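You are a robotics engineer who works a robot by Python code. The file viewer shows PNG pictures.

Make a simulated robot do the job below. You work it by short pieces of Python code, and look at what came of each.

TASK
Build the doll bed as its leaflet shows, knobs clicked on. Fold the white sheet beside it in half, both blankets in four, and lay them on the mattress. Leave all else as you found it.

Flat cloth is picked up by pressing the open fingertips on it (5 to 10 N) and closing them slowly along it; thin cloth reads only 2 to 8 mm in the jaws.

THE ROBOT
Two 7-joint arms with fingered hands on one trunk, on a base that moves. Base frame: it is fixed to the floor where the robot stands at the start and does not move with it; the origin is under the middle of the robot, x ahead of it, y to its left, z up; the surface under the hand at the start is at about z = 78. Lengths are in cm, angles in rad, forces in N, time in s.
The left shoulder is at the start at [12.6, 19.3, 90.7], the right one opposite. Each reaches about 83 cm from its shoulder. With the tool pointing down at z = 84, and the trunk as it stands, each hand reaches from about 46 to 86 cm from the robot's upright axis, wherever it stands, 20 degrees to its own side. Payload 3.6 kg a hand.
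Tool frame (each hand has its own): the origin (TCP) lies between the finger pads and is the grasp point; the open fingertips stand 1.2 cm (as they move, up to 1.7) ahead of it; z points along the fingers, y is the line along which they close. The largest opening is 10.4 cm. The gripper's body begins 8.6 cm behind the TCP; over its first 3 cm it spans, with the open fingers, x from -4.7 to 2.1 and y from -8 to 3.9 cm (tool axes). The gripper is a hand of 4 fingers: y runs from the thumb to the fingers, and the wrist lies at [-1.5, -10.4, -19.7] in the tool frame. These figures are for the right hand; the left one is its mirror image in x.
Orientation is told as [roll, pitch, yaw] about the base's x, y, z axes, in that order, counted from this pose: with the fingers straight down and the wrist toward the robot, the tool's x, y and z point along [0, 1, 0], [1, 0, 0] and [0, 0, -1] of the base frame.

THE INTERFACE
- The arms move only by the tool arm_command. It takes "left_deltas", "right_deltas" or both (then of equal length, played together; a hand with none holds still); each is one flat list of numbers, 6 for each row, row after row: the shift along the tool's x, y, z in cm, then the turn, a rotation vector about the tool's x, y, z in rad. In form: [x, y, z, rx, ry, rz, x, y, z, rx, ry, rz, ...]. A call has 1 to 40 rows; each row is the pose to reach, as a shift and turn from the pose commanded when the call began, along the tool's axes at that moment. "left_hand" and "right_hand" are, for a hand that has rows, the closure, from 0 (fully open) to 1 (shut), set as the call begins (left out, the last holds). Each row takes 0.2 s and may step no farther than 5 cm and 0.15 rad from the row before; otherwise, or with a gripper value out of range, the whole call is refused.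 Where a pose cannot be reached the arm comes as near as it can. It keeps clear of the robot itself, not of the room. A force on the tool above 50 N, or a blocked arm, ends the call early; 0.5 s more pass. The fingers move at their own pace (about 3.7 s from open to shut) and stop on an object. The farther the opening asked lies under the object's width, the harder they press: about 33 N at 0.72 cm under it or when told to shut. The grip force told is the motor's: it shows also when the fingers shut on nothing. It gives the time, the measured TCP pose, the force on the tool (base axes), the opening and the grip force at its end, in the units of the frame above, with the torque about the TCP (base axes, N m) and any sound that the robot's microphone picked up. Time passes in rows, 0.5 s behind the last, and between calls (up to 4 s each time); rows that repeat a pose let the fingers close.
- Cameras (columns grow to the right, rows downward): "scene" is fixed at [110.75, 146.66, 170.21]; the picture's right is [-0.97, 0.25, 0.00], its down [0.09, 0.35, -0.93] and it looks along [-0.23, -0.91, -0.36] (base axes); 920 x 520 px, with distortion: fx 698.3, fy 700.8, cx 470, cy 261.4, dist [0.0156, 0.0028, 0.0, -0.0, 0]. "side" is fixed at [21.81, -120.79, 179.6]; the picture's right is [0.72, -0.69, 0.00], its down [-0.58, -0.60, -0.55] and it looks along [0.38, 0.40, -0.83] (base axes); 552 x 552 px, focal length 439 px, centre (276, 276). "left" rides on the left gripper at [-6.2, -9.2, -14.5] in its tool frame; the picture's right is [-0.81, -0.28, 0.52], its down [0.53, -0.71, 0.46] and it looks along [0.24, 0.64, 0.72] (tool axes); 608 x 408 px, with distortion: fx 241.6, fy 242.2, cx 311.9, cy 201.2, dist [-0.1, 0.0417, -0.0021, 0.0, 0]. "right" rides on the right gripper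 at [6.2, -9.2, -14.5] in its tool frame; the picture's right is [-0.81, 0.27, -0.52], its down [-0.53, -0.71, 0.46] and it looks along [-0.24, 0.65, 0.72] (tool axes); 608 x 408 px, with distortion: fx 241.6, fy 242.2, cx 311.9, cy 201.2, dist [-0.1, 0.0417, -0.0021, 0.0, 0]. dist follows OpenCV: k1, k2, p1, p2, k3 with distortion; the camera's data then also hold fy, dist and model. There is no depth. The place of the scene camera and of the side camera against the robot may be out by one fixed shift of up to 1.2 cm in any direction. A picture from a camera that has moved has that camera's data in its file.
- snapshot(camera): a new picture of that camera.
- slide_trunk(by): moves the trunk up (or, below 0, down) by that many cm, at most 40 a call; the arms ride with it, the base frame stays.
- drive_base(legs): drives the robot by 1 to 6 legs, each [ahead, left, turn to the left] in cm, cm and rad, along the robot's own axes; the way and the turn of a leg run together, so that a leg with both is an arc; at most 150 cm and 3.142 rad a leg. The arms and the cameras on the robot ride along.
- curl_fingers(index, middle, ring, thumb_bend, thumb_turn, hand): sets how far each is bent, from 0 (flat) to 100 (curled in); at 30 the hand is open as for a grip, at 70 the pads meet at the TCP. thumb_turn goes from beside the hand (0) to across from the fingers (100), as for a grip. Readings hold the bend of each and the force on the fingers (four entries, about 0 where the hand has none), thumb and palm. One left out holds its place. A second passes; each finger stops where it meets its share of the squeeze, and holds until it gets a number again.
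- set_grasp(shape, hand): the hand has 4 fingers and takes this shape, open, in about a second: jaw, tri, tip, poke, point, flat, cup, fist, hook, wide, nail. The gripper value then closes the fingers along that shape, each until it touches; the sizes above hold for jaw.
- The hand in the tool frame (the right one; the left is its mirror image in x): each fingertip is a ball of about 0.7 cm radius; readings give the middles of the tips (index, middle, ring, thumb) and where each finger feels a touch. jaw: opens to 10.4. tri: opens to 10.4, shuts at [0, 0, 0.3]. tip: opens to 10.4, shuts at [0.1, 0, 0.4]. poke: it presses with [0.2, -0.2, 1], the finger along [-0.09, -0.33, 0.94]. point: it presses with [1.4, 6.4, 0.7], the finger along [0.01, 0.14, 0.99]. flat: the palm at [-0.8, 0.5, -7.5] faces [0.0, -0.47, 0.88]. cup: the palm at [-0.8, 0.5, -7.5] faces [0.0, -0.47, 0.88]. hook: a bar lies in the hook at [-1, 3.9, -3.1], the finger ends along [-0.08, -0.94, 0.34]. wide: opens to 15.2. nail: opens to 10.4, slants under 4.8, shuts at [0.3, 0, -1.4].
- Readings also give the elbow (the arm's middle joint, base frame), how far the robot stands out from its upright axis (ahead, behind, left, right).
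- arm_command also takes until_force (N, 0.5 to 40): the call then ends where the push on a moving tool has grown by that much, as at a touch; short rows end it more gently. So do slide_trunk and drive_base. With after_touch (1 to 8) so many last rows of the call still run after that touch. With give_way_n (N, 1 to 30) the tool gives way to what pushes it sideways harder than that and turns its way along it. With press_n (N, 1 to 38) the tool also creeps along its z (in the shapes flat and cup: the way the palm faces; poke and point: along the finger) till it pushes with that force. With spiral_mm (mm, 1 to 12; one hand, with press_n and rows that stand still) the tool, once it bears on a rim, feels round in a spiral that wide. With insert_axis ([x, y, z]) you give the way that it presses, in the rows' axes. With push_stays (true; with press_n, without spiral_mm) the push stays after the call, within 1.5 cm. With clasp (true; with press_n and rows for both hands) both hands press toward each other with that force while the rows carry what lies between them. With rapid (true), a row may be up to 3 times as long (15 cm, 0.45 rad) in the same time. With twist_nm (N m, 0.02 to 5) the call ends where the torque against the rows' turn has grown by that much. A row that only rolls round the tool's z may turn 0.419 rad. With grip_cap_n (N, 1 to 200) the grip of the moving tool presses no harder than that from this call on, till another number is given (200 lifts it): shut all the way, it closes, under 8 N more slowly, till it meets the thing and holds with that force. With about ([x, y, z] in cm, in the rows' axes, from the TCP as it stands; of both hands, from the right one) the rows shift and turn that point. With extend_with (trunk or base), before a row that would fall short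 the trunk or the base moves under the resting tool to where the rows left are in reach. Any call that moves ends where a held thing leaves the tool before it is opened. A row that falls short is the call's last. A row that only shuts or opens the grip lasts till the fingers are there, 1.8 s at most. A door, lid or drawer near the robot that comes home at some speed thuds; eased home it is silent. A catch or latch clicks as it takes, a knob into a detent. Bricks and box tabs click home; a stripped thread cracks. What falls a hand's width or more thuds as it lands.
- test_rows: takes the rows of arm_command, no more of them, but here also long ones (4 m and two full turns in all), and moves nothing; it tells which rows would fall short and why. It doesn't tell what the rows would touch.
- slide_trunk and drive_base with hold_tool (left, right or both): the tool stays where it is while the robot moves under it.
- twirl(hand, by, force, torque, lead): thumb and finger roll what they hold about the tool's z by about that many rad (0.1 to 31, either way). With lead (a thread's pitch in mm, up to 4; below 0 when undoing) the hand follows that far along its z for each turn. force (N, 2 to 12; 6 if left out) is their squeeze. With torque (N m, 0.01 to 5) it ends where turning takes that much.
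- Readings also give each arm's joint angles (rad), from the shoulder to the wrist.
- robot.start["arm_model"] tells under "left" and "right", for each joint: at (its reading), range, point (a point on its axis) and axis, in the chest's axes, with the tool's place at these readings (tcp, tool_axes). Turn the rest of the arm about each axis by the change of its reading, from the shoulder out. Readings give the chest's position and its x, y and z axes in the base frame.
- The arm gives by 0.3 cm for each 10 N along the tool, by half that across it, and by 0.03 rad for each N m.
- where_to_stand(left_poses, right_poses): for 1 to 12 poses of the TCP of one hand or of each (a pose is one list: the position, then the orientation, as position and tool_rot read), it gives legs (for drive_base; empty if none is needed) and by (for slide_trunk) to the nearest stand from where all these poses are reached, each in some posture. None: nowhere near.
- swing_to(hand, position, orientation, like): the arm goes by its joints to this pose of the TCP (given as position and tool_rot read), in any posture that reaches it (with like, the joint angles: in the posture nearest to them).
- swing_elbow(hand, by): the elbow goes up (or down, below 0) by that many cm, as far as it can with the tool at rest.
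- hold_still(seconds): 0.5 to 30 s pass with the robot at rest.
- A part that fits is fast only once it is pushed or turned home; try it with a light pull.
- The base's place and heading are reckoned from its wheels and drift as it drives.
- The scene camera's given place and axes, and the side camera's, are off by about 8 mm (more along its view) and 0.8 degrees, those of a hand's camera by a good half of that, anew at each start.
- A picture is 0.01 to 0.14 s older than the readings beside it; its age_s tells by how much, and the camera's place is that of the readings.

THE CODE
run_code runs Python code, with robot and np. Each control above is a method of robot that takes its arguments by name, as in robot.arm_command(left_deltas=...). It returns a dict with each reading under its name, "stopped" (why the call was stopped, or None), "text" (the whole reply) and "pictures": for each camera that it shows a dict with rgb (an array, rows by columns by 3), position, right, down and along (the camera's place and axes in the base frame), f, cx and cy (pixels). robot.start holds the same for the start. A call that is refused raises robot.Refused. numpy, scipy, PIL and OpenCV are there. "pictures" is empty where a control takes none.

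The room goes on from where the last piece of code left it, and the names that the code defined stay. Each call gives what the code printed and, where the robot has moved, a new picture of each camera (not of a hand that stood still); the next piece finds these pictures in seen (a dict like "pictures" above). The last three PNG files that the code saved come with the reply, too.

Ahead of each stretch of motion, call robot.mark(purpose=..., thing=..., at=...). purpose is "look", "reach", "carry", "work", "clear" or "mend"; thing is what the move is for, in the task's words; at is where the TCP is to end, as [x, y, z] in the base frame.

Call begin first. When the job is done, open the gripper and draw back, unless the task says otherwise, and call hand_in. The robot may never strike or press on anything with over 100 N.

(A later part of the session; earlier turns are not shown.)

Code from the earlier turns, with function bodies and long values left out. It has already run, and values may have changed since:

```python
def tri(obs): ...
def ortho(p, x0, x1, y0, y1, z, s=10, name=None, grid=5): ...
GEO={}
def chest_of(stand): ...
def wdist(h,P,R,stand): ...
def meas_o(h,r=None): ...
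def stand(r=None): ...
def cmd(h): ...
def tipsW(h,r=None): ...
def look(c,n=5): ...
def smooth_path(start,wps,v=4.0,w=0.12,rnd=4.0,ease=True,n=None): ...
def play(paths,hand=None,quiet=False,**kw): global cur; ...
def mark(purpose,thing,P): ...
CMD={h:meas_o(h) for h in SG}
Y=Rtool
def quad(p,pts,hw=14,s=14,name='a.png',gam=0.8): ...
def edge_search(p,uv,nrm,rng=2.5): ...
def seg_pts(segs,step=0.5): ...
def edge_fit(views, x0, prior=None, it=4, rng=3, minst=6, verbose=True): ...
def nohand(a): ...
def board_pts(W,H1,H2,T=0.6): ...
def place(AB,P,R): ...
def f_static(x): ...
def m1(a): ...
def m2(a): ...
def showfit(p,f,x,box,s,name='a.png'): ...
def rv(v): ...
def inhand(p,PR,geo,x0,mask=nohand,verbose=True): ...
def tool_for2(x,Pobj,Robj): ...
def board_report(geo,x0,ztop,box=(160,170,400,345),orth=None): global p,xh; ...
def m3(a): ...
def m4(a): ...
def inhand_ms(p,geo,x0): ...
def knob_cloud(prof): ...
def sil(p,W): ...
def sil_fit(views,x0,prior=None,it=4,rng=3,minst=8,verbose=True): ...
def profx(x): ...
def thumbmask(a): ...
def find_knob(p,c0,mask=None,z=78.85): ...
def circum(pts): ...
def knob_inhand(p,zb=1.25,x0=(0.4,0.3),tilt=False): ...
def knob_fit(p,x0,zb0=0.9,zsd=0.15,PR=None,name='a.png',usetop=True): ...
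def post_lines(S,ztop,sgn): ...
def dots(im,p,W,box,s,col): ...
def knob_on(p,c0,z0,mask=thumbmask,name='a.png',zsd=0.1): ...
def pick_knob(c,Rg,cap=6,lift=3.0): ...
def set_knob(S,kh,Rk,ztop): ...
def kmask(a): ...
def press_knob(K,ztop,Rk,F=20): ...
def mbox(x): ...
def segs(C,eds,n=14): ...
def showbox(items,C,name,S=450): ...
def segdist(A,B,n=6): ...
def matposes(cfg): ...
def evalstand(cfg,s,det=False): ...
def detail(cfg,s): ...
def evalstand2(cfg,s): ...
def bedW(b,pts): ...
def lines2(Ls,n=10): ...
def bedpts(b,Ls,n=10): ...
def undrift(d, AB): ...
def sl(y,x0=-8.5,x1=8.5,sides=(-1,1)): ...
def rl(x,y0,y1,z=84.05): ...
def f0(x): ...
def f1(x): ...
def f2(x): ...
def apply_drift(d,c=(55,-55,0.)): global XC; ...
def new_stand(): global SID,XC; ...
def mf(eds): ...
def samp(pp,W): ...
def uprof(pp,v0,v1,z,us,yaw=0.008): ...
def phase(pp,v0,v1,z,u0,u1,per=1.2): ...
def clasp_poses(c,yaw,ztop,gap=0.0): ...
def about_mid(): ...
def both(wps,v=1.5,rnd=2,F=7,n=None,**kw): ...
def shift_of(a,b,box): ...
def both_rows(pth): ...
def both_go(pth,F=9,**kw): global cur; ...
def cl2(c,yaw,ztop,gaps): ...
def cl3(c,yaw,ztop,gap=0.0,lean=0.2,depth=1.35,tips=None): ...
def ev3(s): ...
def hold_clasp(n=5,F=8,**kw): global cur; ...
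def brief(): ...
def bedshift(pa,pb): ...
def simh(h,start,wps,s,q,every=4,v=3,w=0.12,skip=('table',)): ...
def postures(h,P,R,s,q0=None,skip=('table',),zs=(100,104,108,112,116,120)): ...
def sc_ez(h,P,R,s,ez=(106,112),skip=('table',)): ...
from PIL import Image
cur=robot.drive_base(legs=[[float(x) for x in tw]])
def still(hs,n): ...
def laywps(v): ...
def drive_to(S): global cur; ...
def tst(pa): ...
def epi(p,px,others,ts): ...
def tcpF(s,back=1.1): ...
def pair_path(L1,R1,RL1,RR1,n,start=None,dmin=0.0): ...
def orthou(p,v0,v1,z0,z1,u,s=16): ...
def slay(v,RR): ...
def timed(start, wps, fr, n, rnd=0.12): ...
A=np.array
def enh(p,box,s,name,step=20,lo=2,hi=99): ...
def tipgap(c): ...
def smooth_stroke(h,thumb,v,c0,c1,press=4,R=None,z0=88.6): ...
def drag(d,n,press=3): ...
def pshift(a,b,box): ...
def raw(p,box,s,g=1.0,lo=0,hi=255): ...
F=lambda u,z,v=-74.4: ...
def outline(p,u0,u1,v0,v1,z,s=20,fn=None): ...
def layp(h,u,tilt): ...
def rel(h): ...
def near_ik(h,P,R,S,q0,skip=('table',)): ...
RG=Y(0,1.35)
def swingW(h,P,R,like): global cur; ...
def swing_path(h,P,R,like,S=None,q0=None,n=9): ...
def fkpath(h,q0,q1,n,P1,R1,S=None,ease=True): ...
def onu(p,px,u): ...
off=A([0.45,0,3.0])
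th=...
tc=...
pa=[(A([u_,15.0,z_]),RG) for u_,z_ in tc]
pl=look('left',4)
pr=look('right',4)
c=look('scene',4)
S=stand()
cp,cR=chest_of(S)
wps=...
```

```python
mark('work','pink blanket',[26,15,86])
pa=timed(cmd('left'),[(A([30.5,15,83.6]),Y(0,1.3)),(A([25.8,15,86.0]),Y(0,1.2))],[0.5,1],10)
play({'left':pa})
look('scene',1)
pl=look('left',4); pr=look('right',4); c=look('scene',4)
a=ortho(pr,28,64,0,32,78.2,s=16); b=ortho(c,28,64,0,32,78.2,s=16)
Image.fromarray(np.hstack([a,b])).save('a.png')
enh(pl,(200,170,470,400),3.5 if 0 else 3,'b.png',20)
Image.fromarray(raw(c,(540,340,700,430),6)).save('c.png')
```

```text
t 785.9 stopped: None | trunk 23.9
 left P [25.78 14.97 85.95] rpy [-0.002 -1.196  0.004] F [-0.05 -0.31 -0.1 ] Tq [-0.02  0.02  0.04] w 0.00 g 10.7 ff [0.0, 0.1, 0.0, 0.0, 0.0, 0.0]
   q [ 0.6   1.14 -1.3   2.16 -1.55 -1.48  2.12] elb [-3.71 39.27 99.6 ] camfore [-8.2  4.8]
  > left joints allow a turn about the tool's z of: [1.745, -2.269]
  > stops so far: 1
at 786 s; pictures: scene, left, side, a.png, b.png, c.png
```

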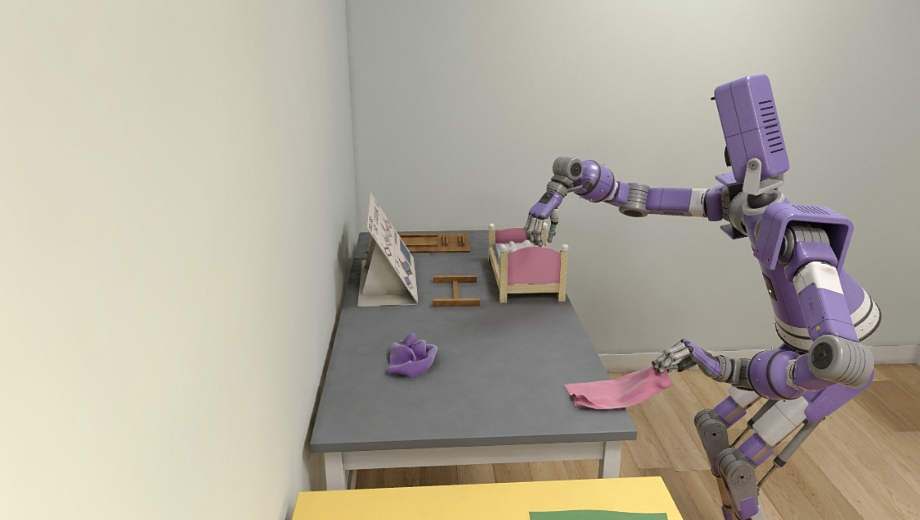

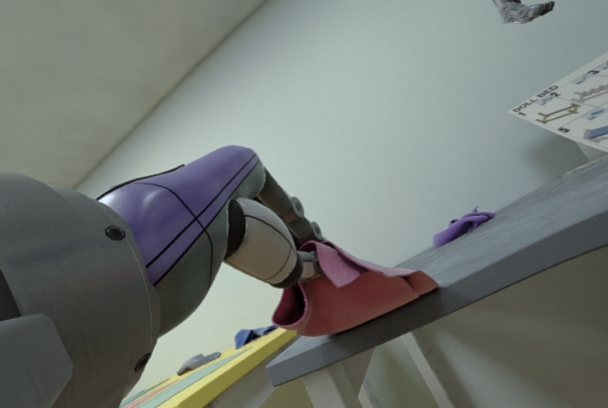

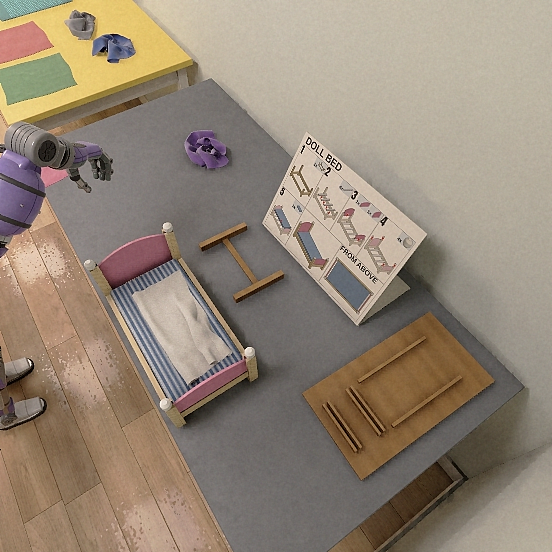

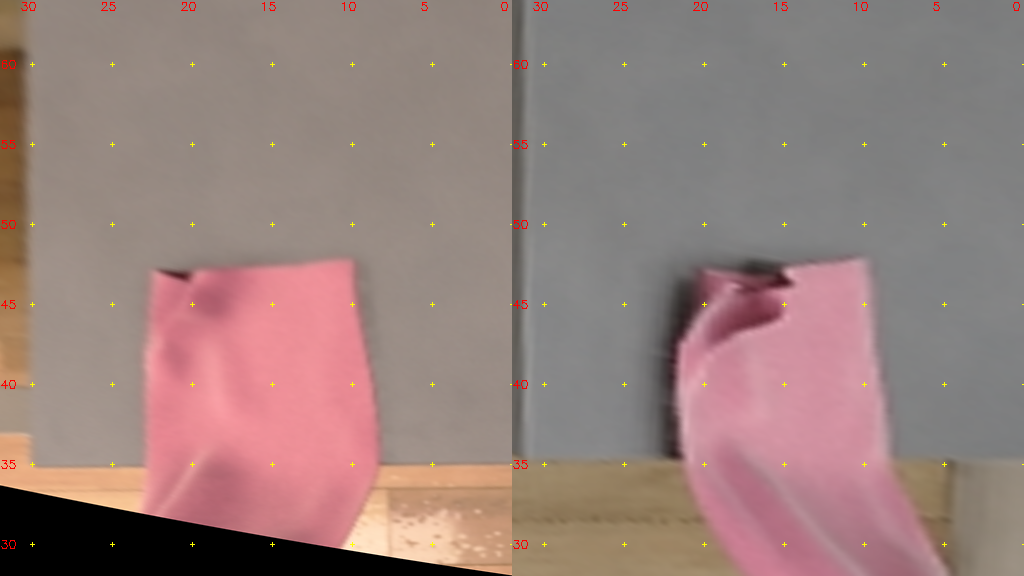

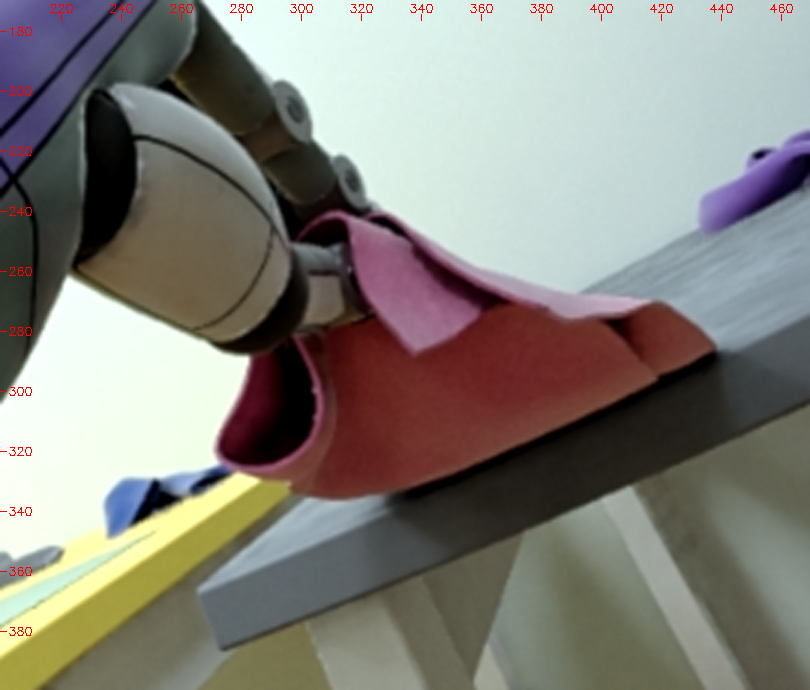

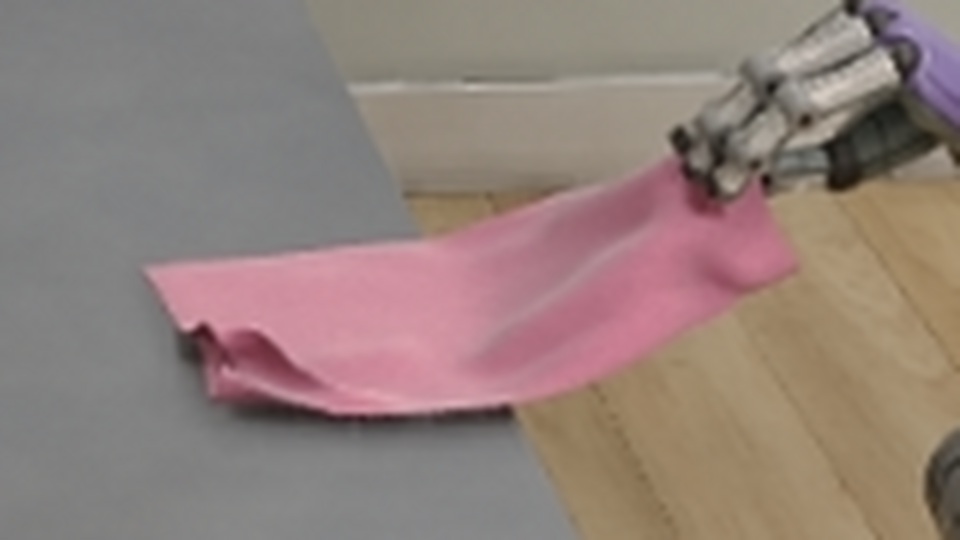

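```python
wps=[(A([23.6,15.1,88.0]),Y(0,1.2)),(A([27.5,15.2,89.3]),Y(0,1.0)),(A([33,15.3,89.0]),Y(0,0.6))]
pa=timed(cmd('left'),wps,[0.3,0.6,1],16,rnd=0.07)
print(A([p[0] for p in pa]))
if tst({'left':pa}): play({'left':pa})
look('scene',1)
pl=look('left',4); pr=look('right',4); c=look('scene',4)
a=ortho(pr,28,64,0,32,78.2,s=16); b=ortho(c,28,64,0,32,78.2,s=16)
Image.fromarray(np.hstack([a,b])).save('a.png')
enh(pr,(0,10,160,150),6,'b.png',20)
Image.fromarray(raw(c,(540,330,700,430),6)).save('c.png')
```

```text
[[25.66 15.01 86.12]
 [25.26 15.02 86.49]
 [24.74 15.05 86.97]
 [24.22 15.07 87.44]
 [23.77 15.1  87.9 ]
 [24.35 15.12 88.25]
 [25.28 15.14 88.56]
 [26.2  15.17 88.87]
 [27.12 15.19 89.17]
 [28.08 15.21 89.27]
 [29.05 15.23 89.22]
 [30.03 15.25 89.16]
 [31.01 15.26 89.11]
 [31.98 15.28 89.06]
 [32.75 15.3  89.01]
 [33.   15.3  89.  ]]
t 789.4 stopped: None | trunk 23.9
 left P [32.97 15.21 88.96] rpy [-0.    -0.597  0.   ] F [-0.31 -0.56 -0.4 ] Tq [ 0.02 -0.06  0.06] w 0.00 g 10.2 ff [0.0, 0.1, 0.0, 0.0, 0.1, 0.0]
   q [ 0.97  1.32 -1.08  2.45 -0.34 -1.13  1.62] elb [  0.07  41.53 106.3 ] camfore [-9.2  2.1]
  > left joints allow a turn about the tool's z of: [0.873, -2.094]
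  > stops so far: 1
at 790 s; pictures: scene, left, side, a.png, b.png, c.png
```

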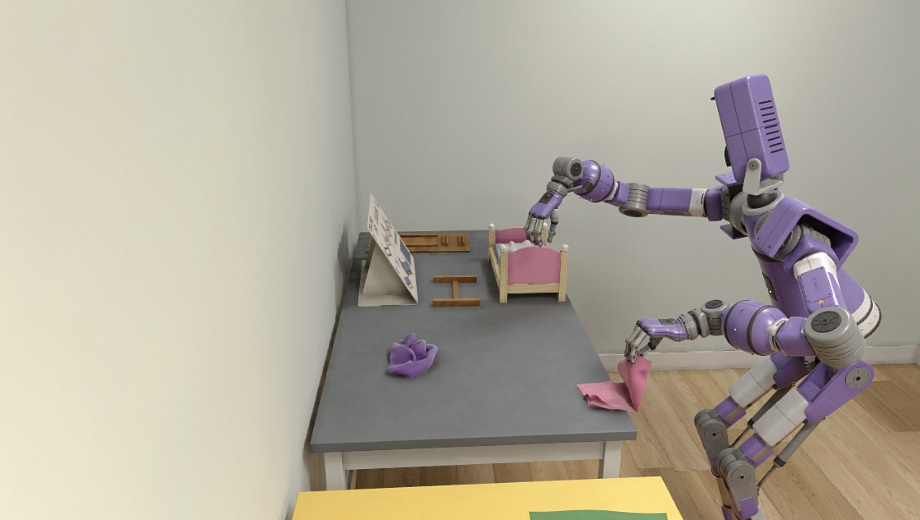

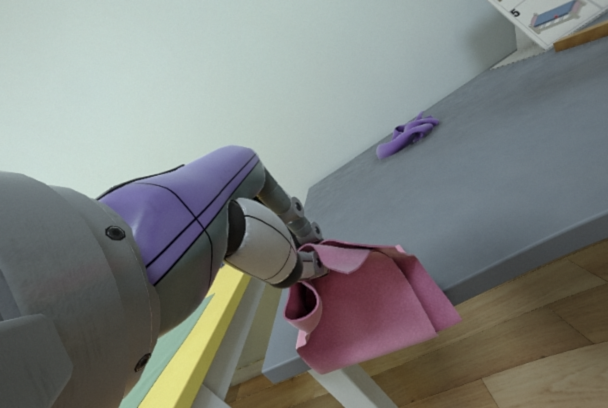

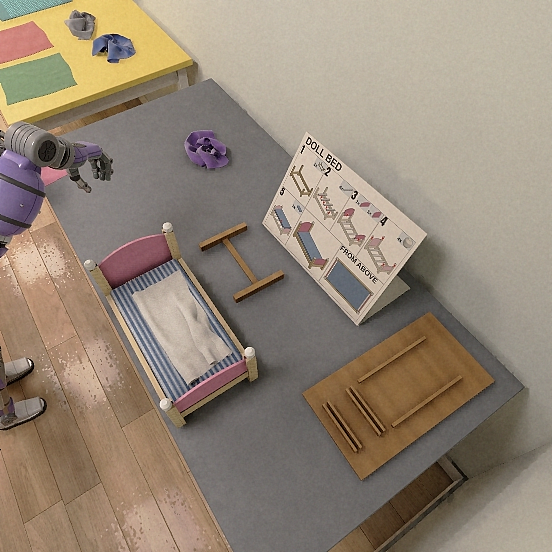

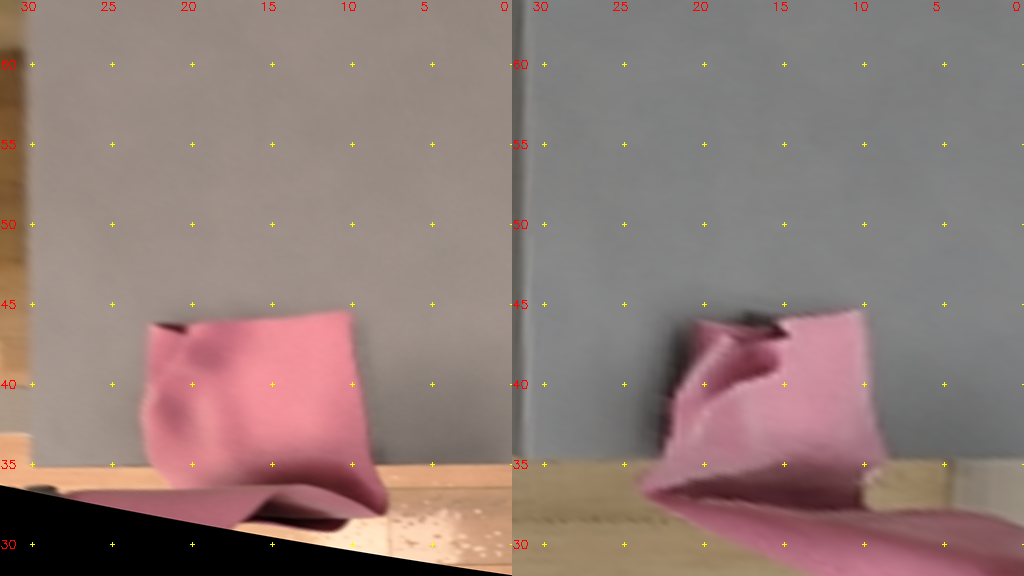

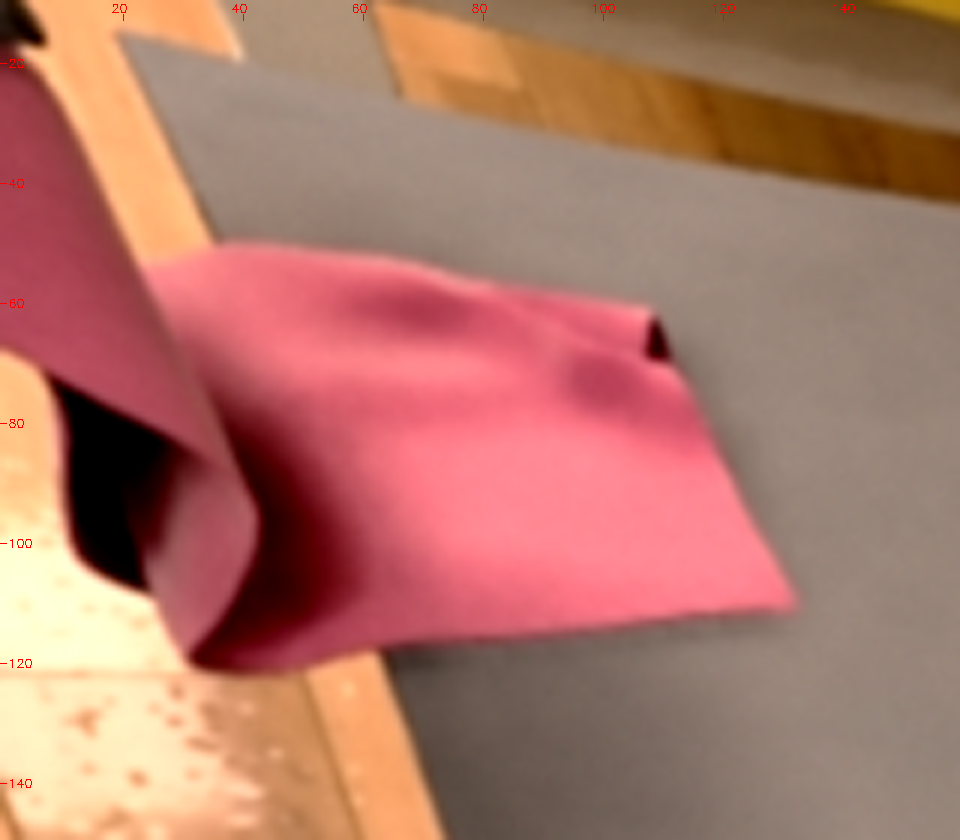

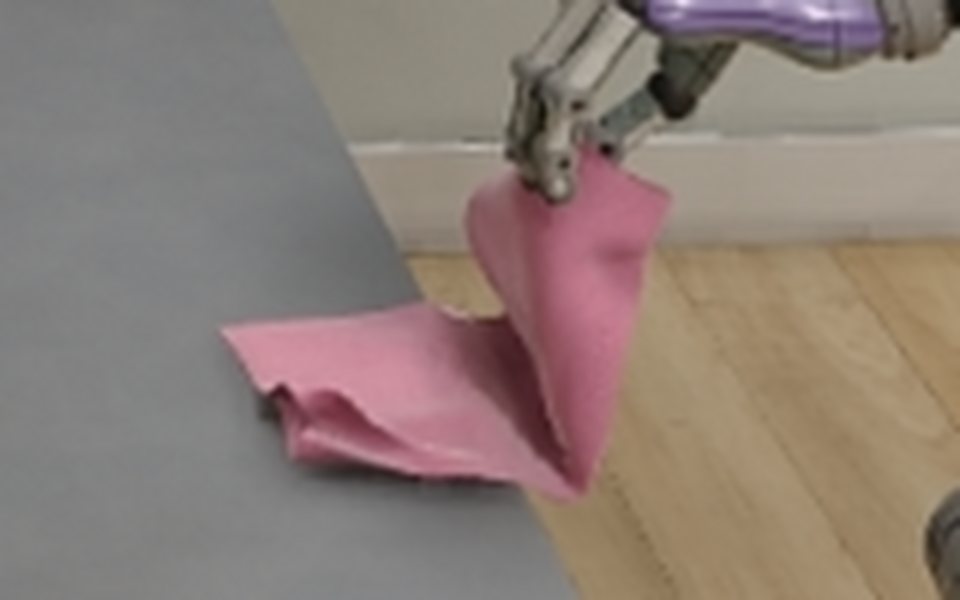

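```python
wps=[(A([37.2,15.6,86.6]),Y(0,0.15)),(A([40.2,15.8,83.4]),Y(0,-0.25)),(A([41.2,15.9,81.5]),Y(0,-0.45))]
pa=timed(cmd('left'),wps,[0.42,0.78,1],15,rnd=0.1)
if tst({'left':pa}): play({'left':pa})
look('scene',1)
pl=look('left',4); pr=look('right',4); c=look('scene',4)
a=ortho(pr,28,54,2,30,79,s=18); b=ortho(pl,28,54,2,30,79,s=18)
Image.fromarray(np.hstack([a,b])).save('a.png')
enh(pr,(0,10,160,150),6,'b.png',20)
Image.fromarray(raw(c,(540,330,700,430),6)).save('c.png')
```

```text
t 793.0 stopped: None | trunk 23.9
 left P [41.1  15.93 81.43] rpy [0.002 0.456 0.004] F [-0.38 -0.17 -0.2 ] Tq [ 0.02 -0.06  0.01] w 0.00 g 9.8 ff [0.0, 0.0, 0.1, 0.1, 0.0, 0.1]
   q [ 1.55  0.78 -1.09  1.44  1.08 -1.45  0.61] elb [ 15.04  31.47 103.9 ] camfore [-3.3  8.9]
  > left joints allow a turn about the tool's z of: [1.222, -1.745]
  > stops so far: 1
at 793 s; pictures: scene, left, side, a.png, b.png, c.png
```

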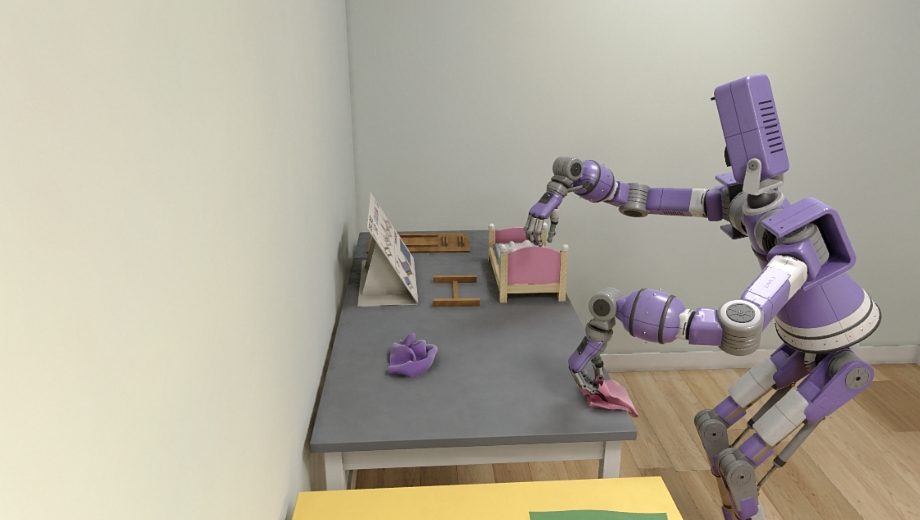

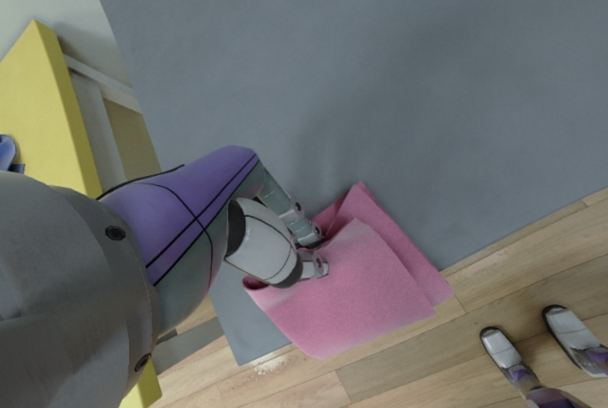

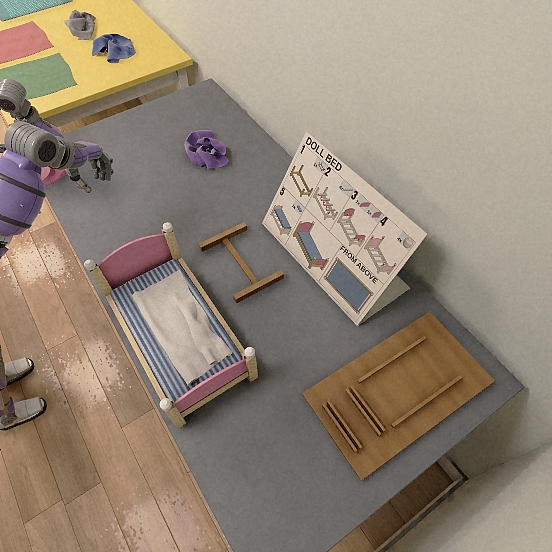

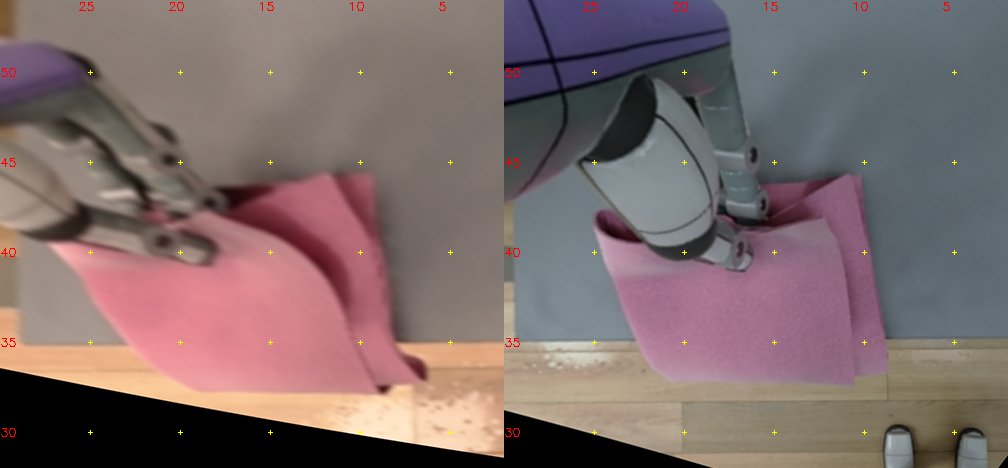

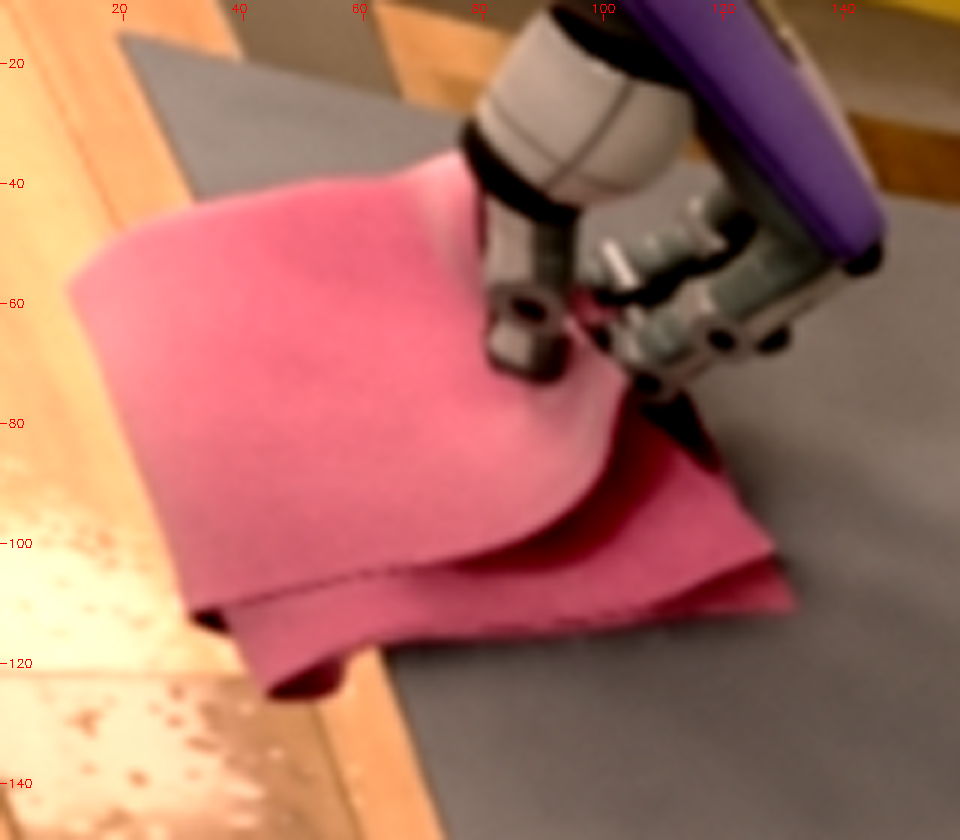

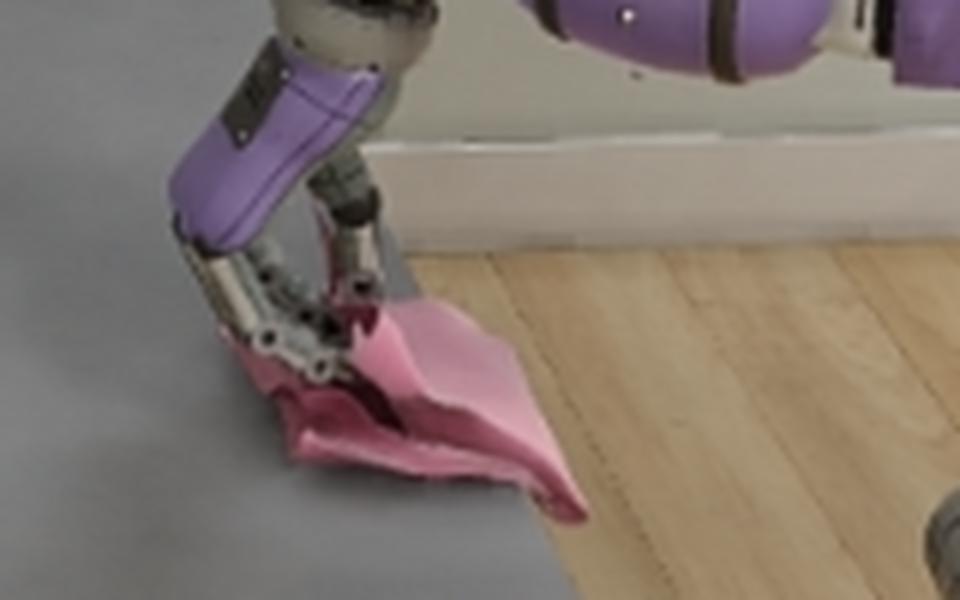

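```python
CMD['left']=meas_o('left')
P,R=cmd('left')
mark('clear','pink blanket',[44,15.9,89])
seq=[(0,0.05,-0.45),(0.15,0.2,-0.42),(0.6,0.45,-0.38),(1.2,0.65,-0.33),(1.9,0.8,-0.28),(2.6,0.9,-0.24),(3.3,1.1,-0.2),(3.9,1.6,-0.16),(4.3,2.7,-0.1),(4.3,4.4,-0.02),(3.8,6.0,0.06),(3.2,7.0,0.12)]
pa=[(P+A([du,0,dz]),Y(0,ln)) for du,dz,ln in seq]
play({'left':pa},{'left':0.64})
look('scene',1)
pl=look('left',4); pr=look('right',4); c=look('scene',4)
a=ortho(pr,28,54,2,30,79,s=18); b=ortho(pl,28,54,2,30,79,s=18)
Image.fromarray(np.hstack([a,b])).save('a.png')
enh(pr,(0,10,160,150),6,'b.png',20)
Image.fromarray(raw(c,(540,330,700,430),6)).save('c.png')
```

```text
t 796.0 stopped: None | trunk 23.9
 left P [44.32 15.99 88.48] rpy [ 0.005 -0.122  0.002] F [-0.16 -0.23 -0.1 ] Tq [ 0.02 -0.02  0.01] w 3.78 g 0.0 ff [0.0, 0.0, 0.0, 0.0, 0.0, 0.0]
   q [ 1.45  1.01 -1.03  1.9   0.67 -1.16  0.93] elb [ 10.02  36.61 105.1 ] camfore [-6.5  6.9]
  > left joints allow a turn about the tool's z of: [3.316, -2.443]
  > stops so far: 1
at 796 s; pictures: scene, left, side, a.png, b.png, c.png
```

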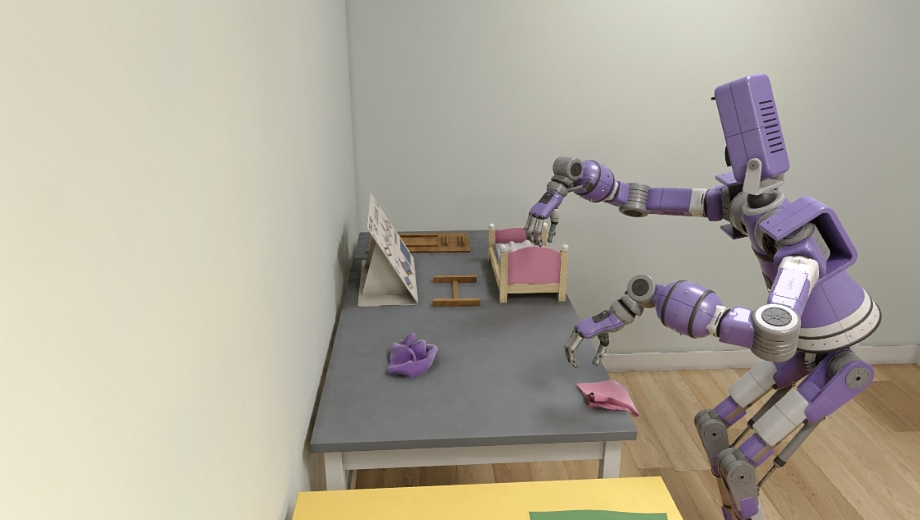

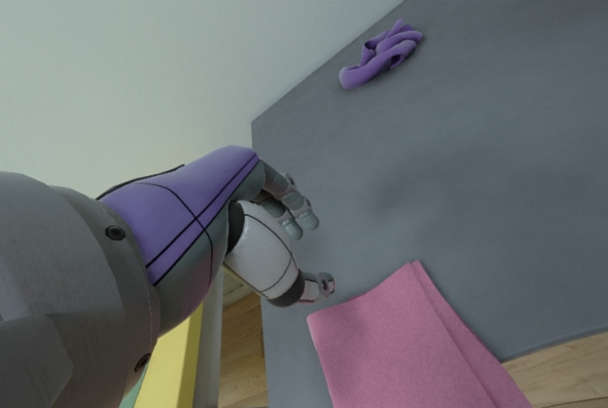

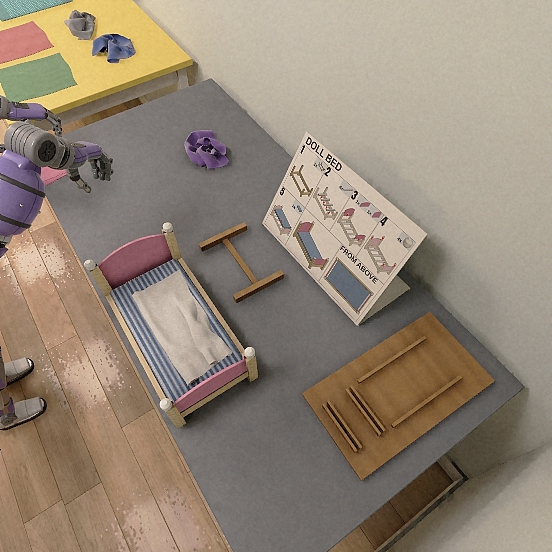

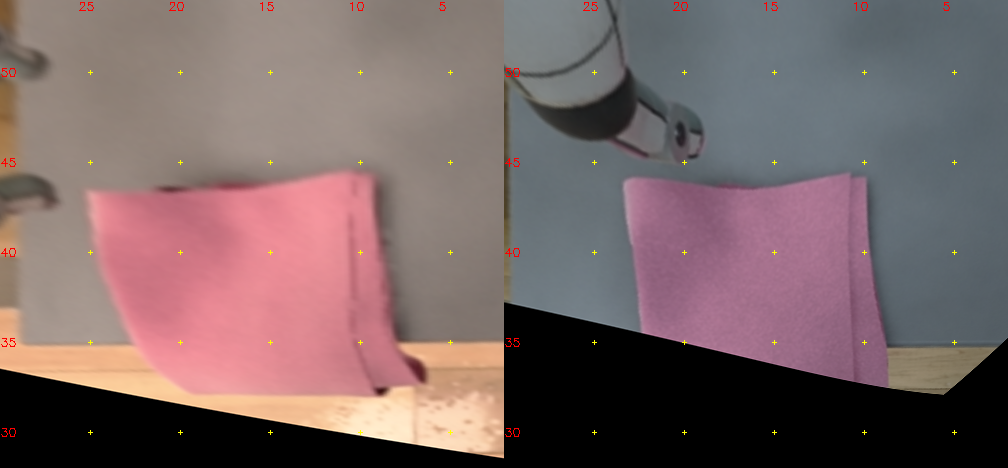

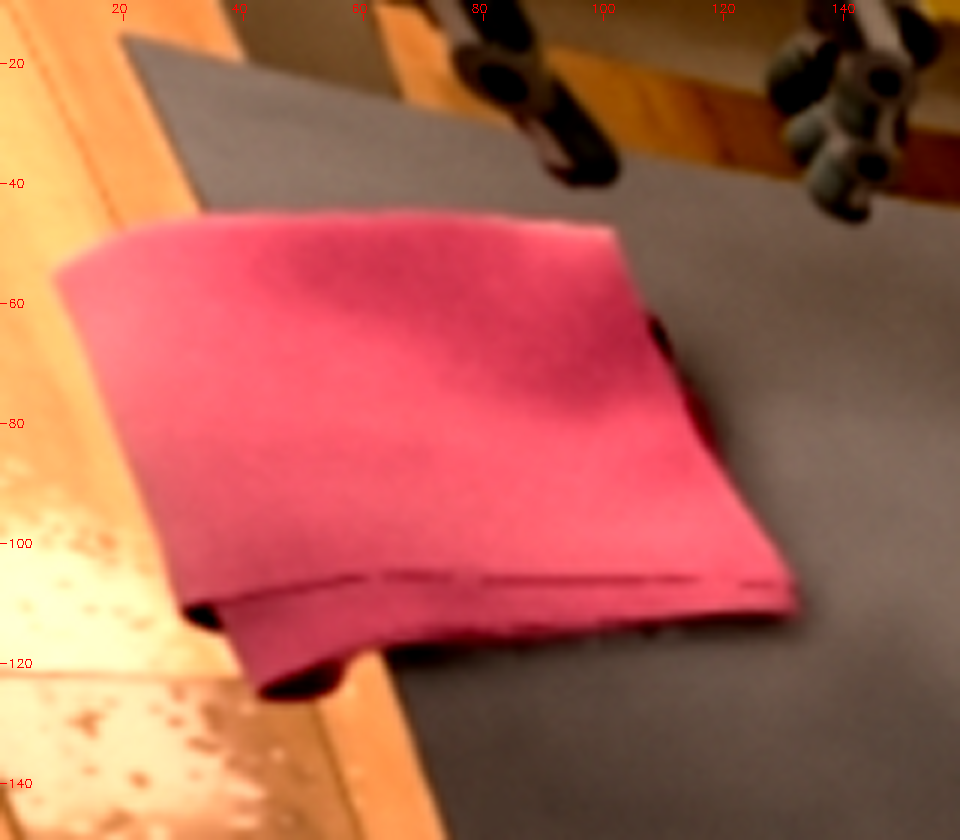

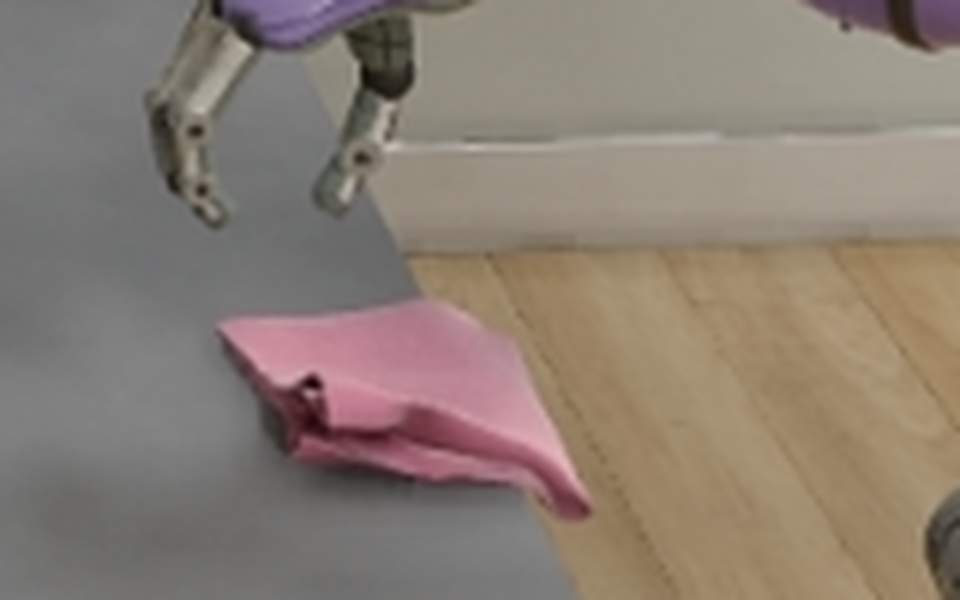

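```python
CMD['left']=meas_o('left')
mark('reach','pink blanket',[35,15.7,81])
pa=timed(cmd('left'),[(A([33,15.7,88.0]),Y(0,0.62)),(A([27,15.7,83.5]),Y(0,1.1)),(A([27.5,15.7,77.8]),RG)],[0.4,0.78,1],18)
if tst({'left':pa}): play({'left':pa},{'left':0.55})
print(tipsW('left'))
pl=look('left',4); pr=look('right',4); c=look('scene',4)
enh(pl,(230,170,470,330),4,'a.png',20)
print(tri([(c,(638.3,415.3)),(pr,(8.5,55))]))
```

```text
t 800.0 stopped: None | trunk 23.9
 left P [27.49 15.58 77.76] rpy [-0.035 -1.354  0.03 ] F [-0.16 -0.23 -0.4 ] Tq [-0.03 -0.02  0.03] w 4.53 g 0.0 ff [0.0, 0.0, 0.0, 0.0, 0.1, 0.0]
   q [ 0.6   0.88 -1.28  1.63 -1.76 -1.56  2.41] elb [-3.39 34.36 93.1 ] camfore [-6.8  6.6]
  > left joints allow a turn about the tool's z of: [1.92, -2.967]
  > stops so far: 1
[[28.53 14.96 80.58]
 [28.57 16.68 80.58]
 [28.18 18.45 80.8 ]
 [27.05 15.52 74.56]]
(array([31.99, 22.43, 76.45]), [array([ 0.3, -0.1]), array([1. , 0.4])])
at 800 s; pictures: scene, left, side, a.png
```

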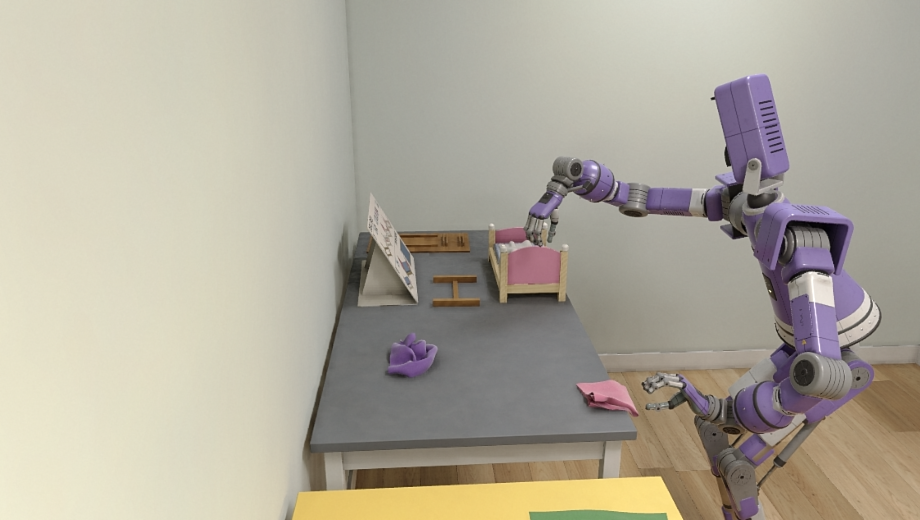

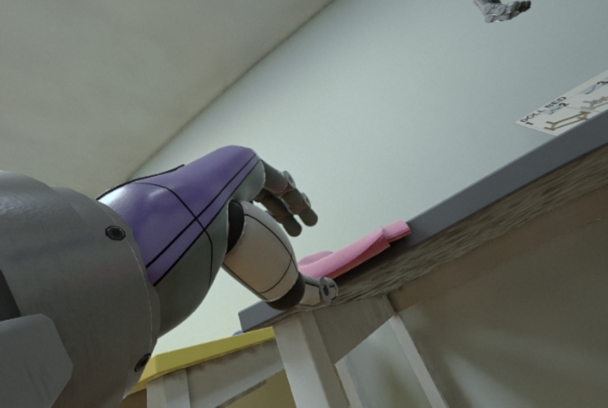

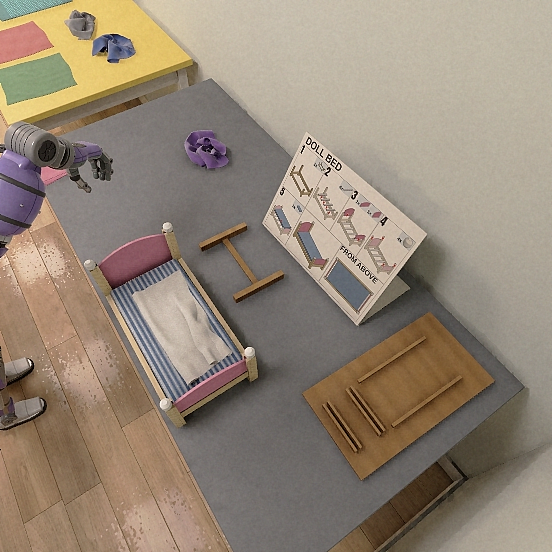

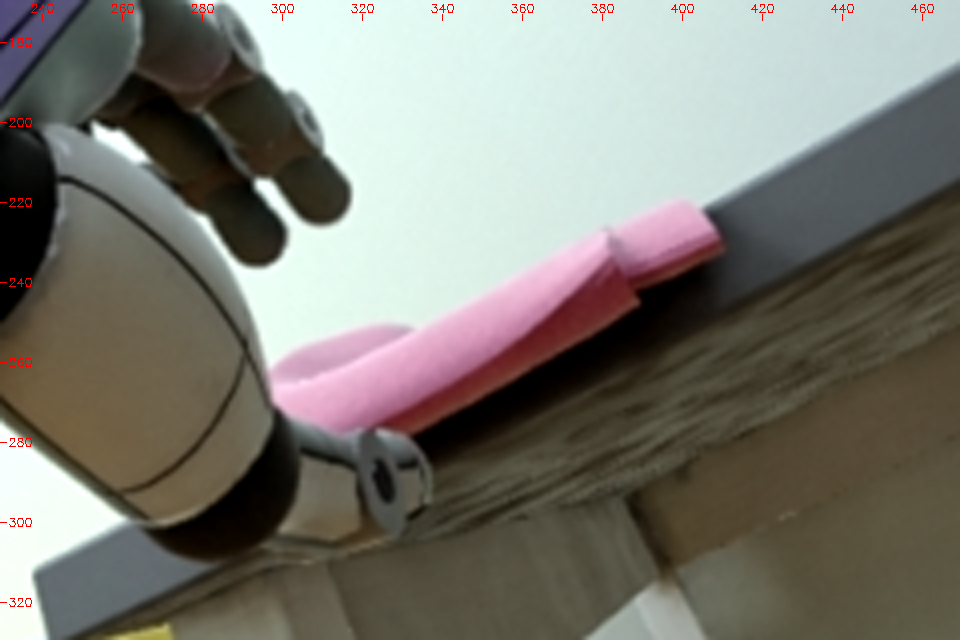

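```python
CMD['left']=meas_o('left')
pa=[(A([u_,15.7,z_]),RG) for u_,z_ in [(28.3,77.8),(30,77.85),(31.8,77.9),(33.2,78.0),(33.9,78.1),(34.05,78.2)]]
play({'left':pa},quiet=True); print(tipsW('left'),cur['left_force'])
pa=[(A([u_,15.7,z_]),RG) for u_,z_ in [(34.05,78.8),(34.0,79.8),(33.95,80.9),(34.0,81.7),(34.3,82.1),(34.6,82.1),(34.65,81.9),(34.6,81.7),(34.55,81.5),(34.5,81.4),(34.5,81.4),(34.5,81.4)]]
play({'left':pa},{'left':1.0},grip_cap_n=10)
print(tipsW('left'))
pl=look('left',4); pr=look('right',4); c=look('scene',4)
enh(pl,(230,170,470,350),4,'a.png',20)
enh(pr,(0,10,160,150),6,'b.png',20)
Image.fromarray(raw(c,(540,330,700,430),6)).save('c.png')
```

```text
[[35.18 15.1  80.93]
 [35.22 16.82 80.95]
 [34.83 18.59 81.19]
 [33.65 15.71 74.93]] [-0.3, -0.1, -0.2]
t 804.4 stopped: None | trunk 23.9
 left P [34.58 15.7  81.41] rpy [ 0.007 -1.346 -0.01 ] F [-0.46 -0.28 -0.3 ] Tq [-0.03 -0.01  0.05] w 0.00 g 9.7 ff [0.1, 0.1, 0.0, 0.0, 0.0, 0.1]
   q [ 0.73  0.91 -1.22  1.68 -1.65 -1.4   2.38] elb [-0.43 34.85 94.3 ] camfore [-7.7  5.5]
  > left_mean force: [-0.44, -0.17, -0.31]
  > right_mean force: [-0.11, 0.1, 0.84]
  > left joints allow a turn about the tool's z of: [1.745, -3.84]
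  > stops so far: 1
[[35.19 15.05 81.83]
 [35.32 16.71 81.72]
 [34.75 18.51 81.39]
 [34.89 15.72 80.36]]
at 804 s; pictures: scene, left, side, a.png, b.png, c.png
```

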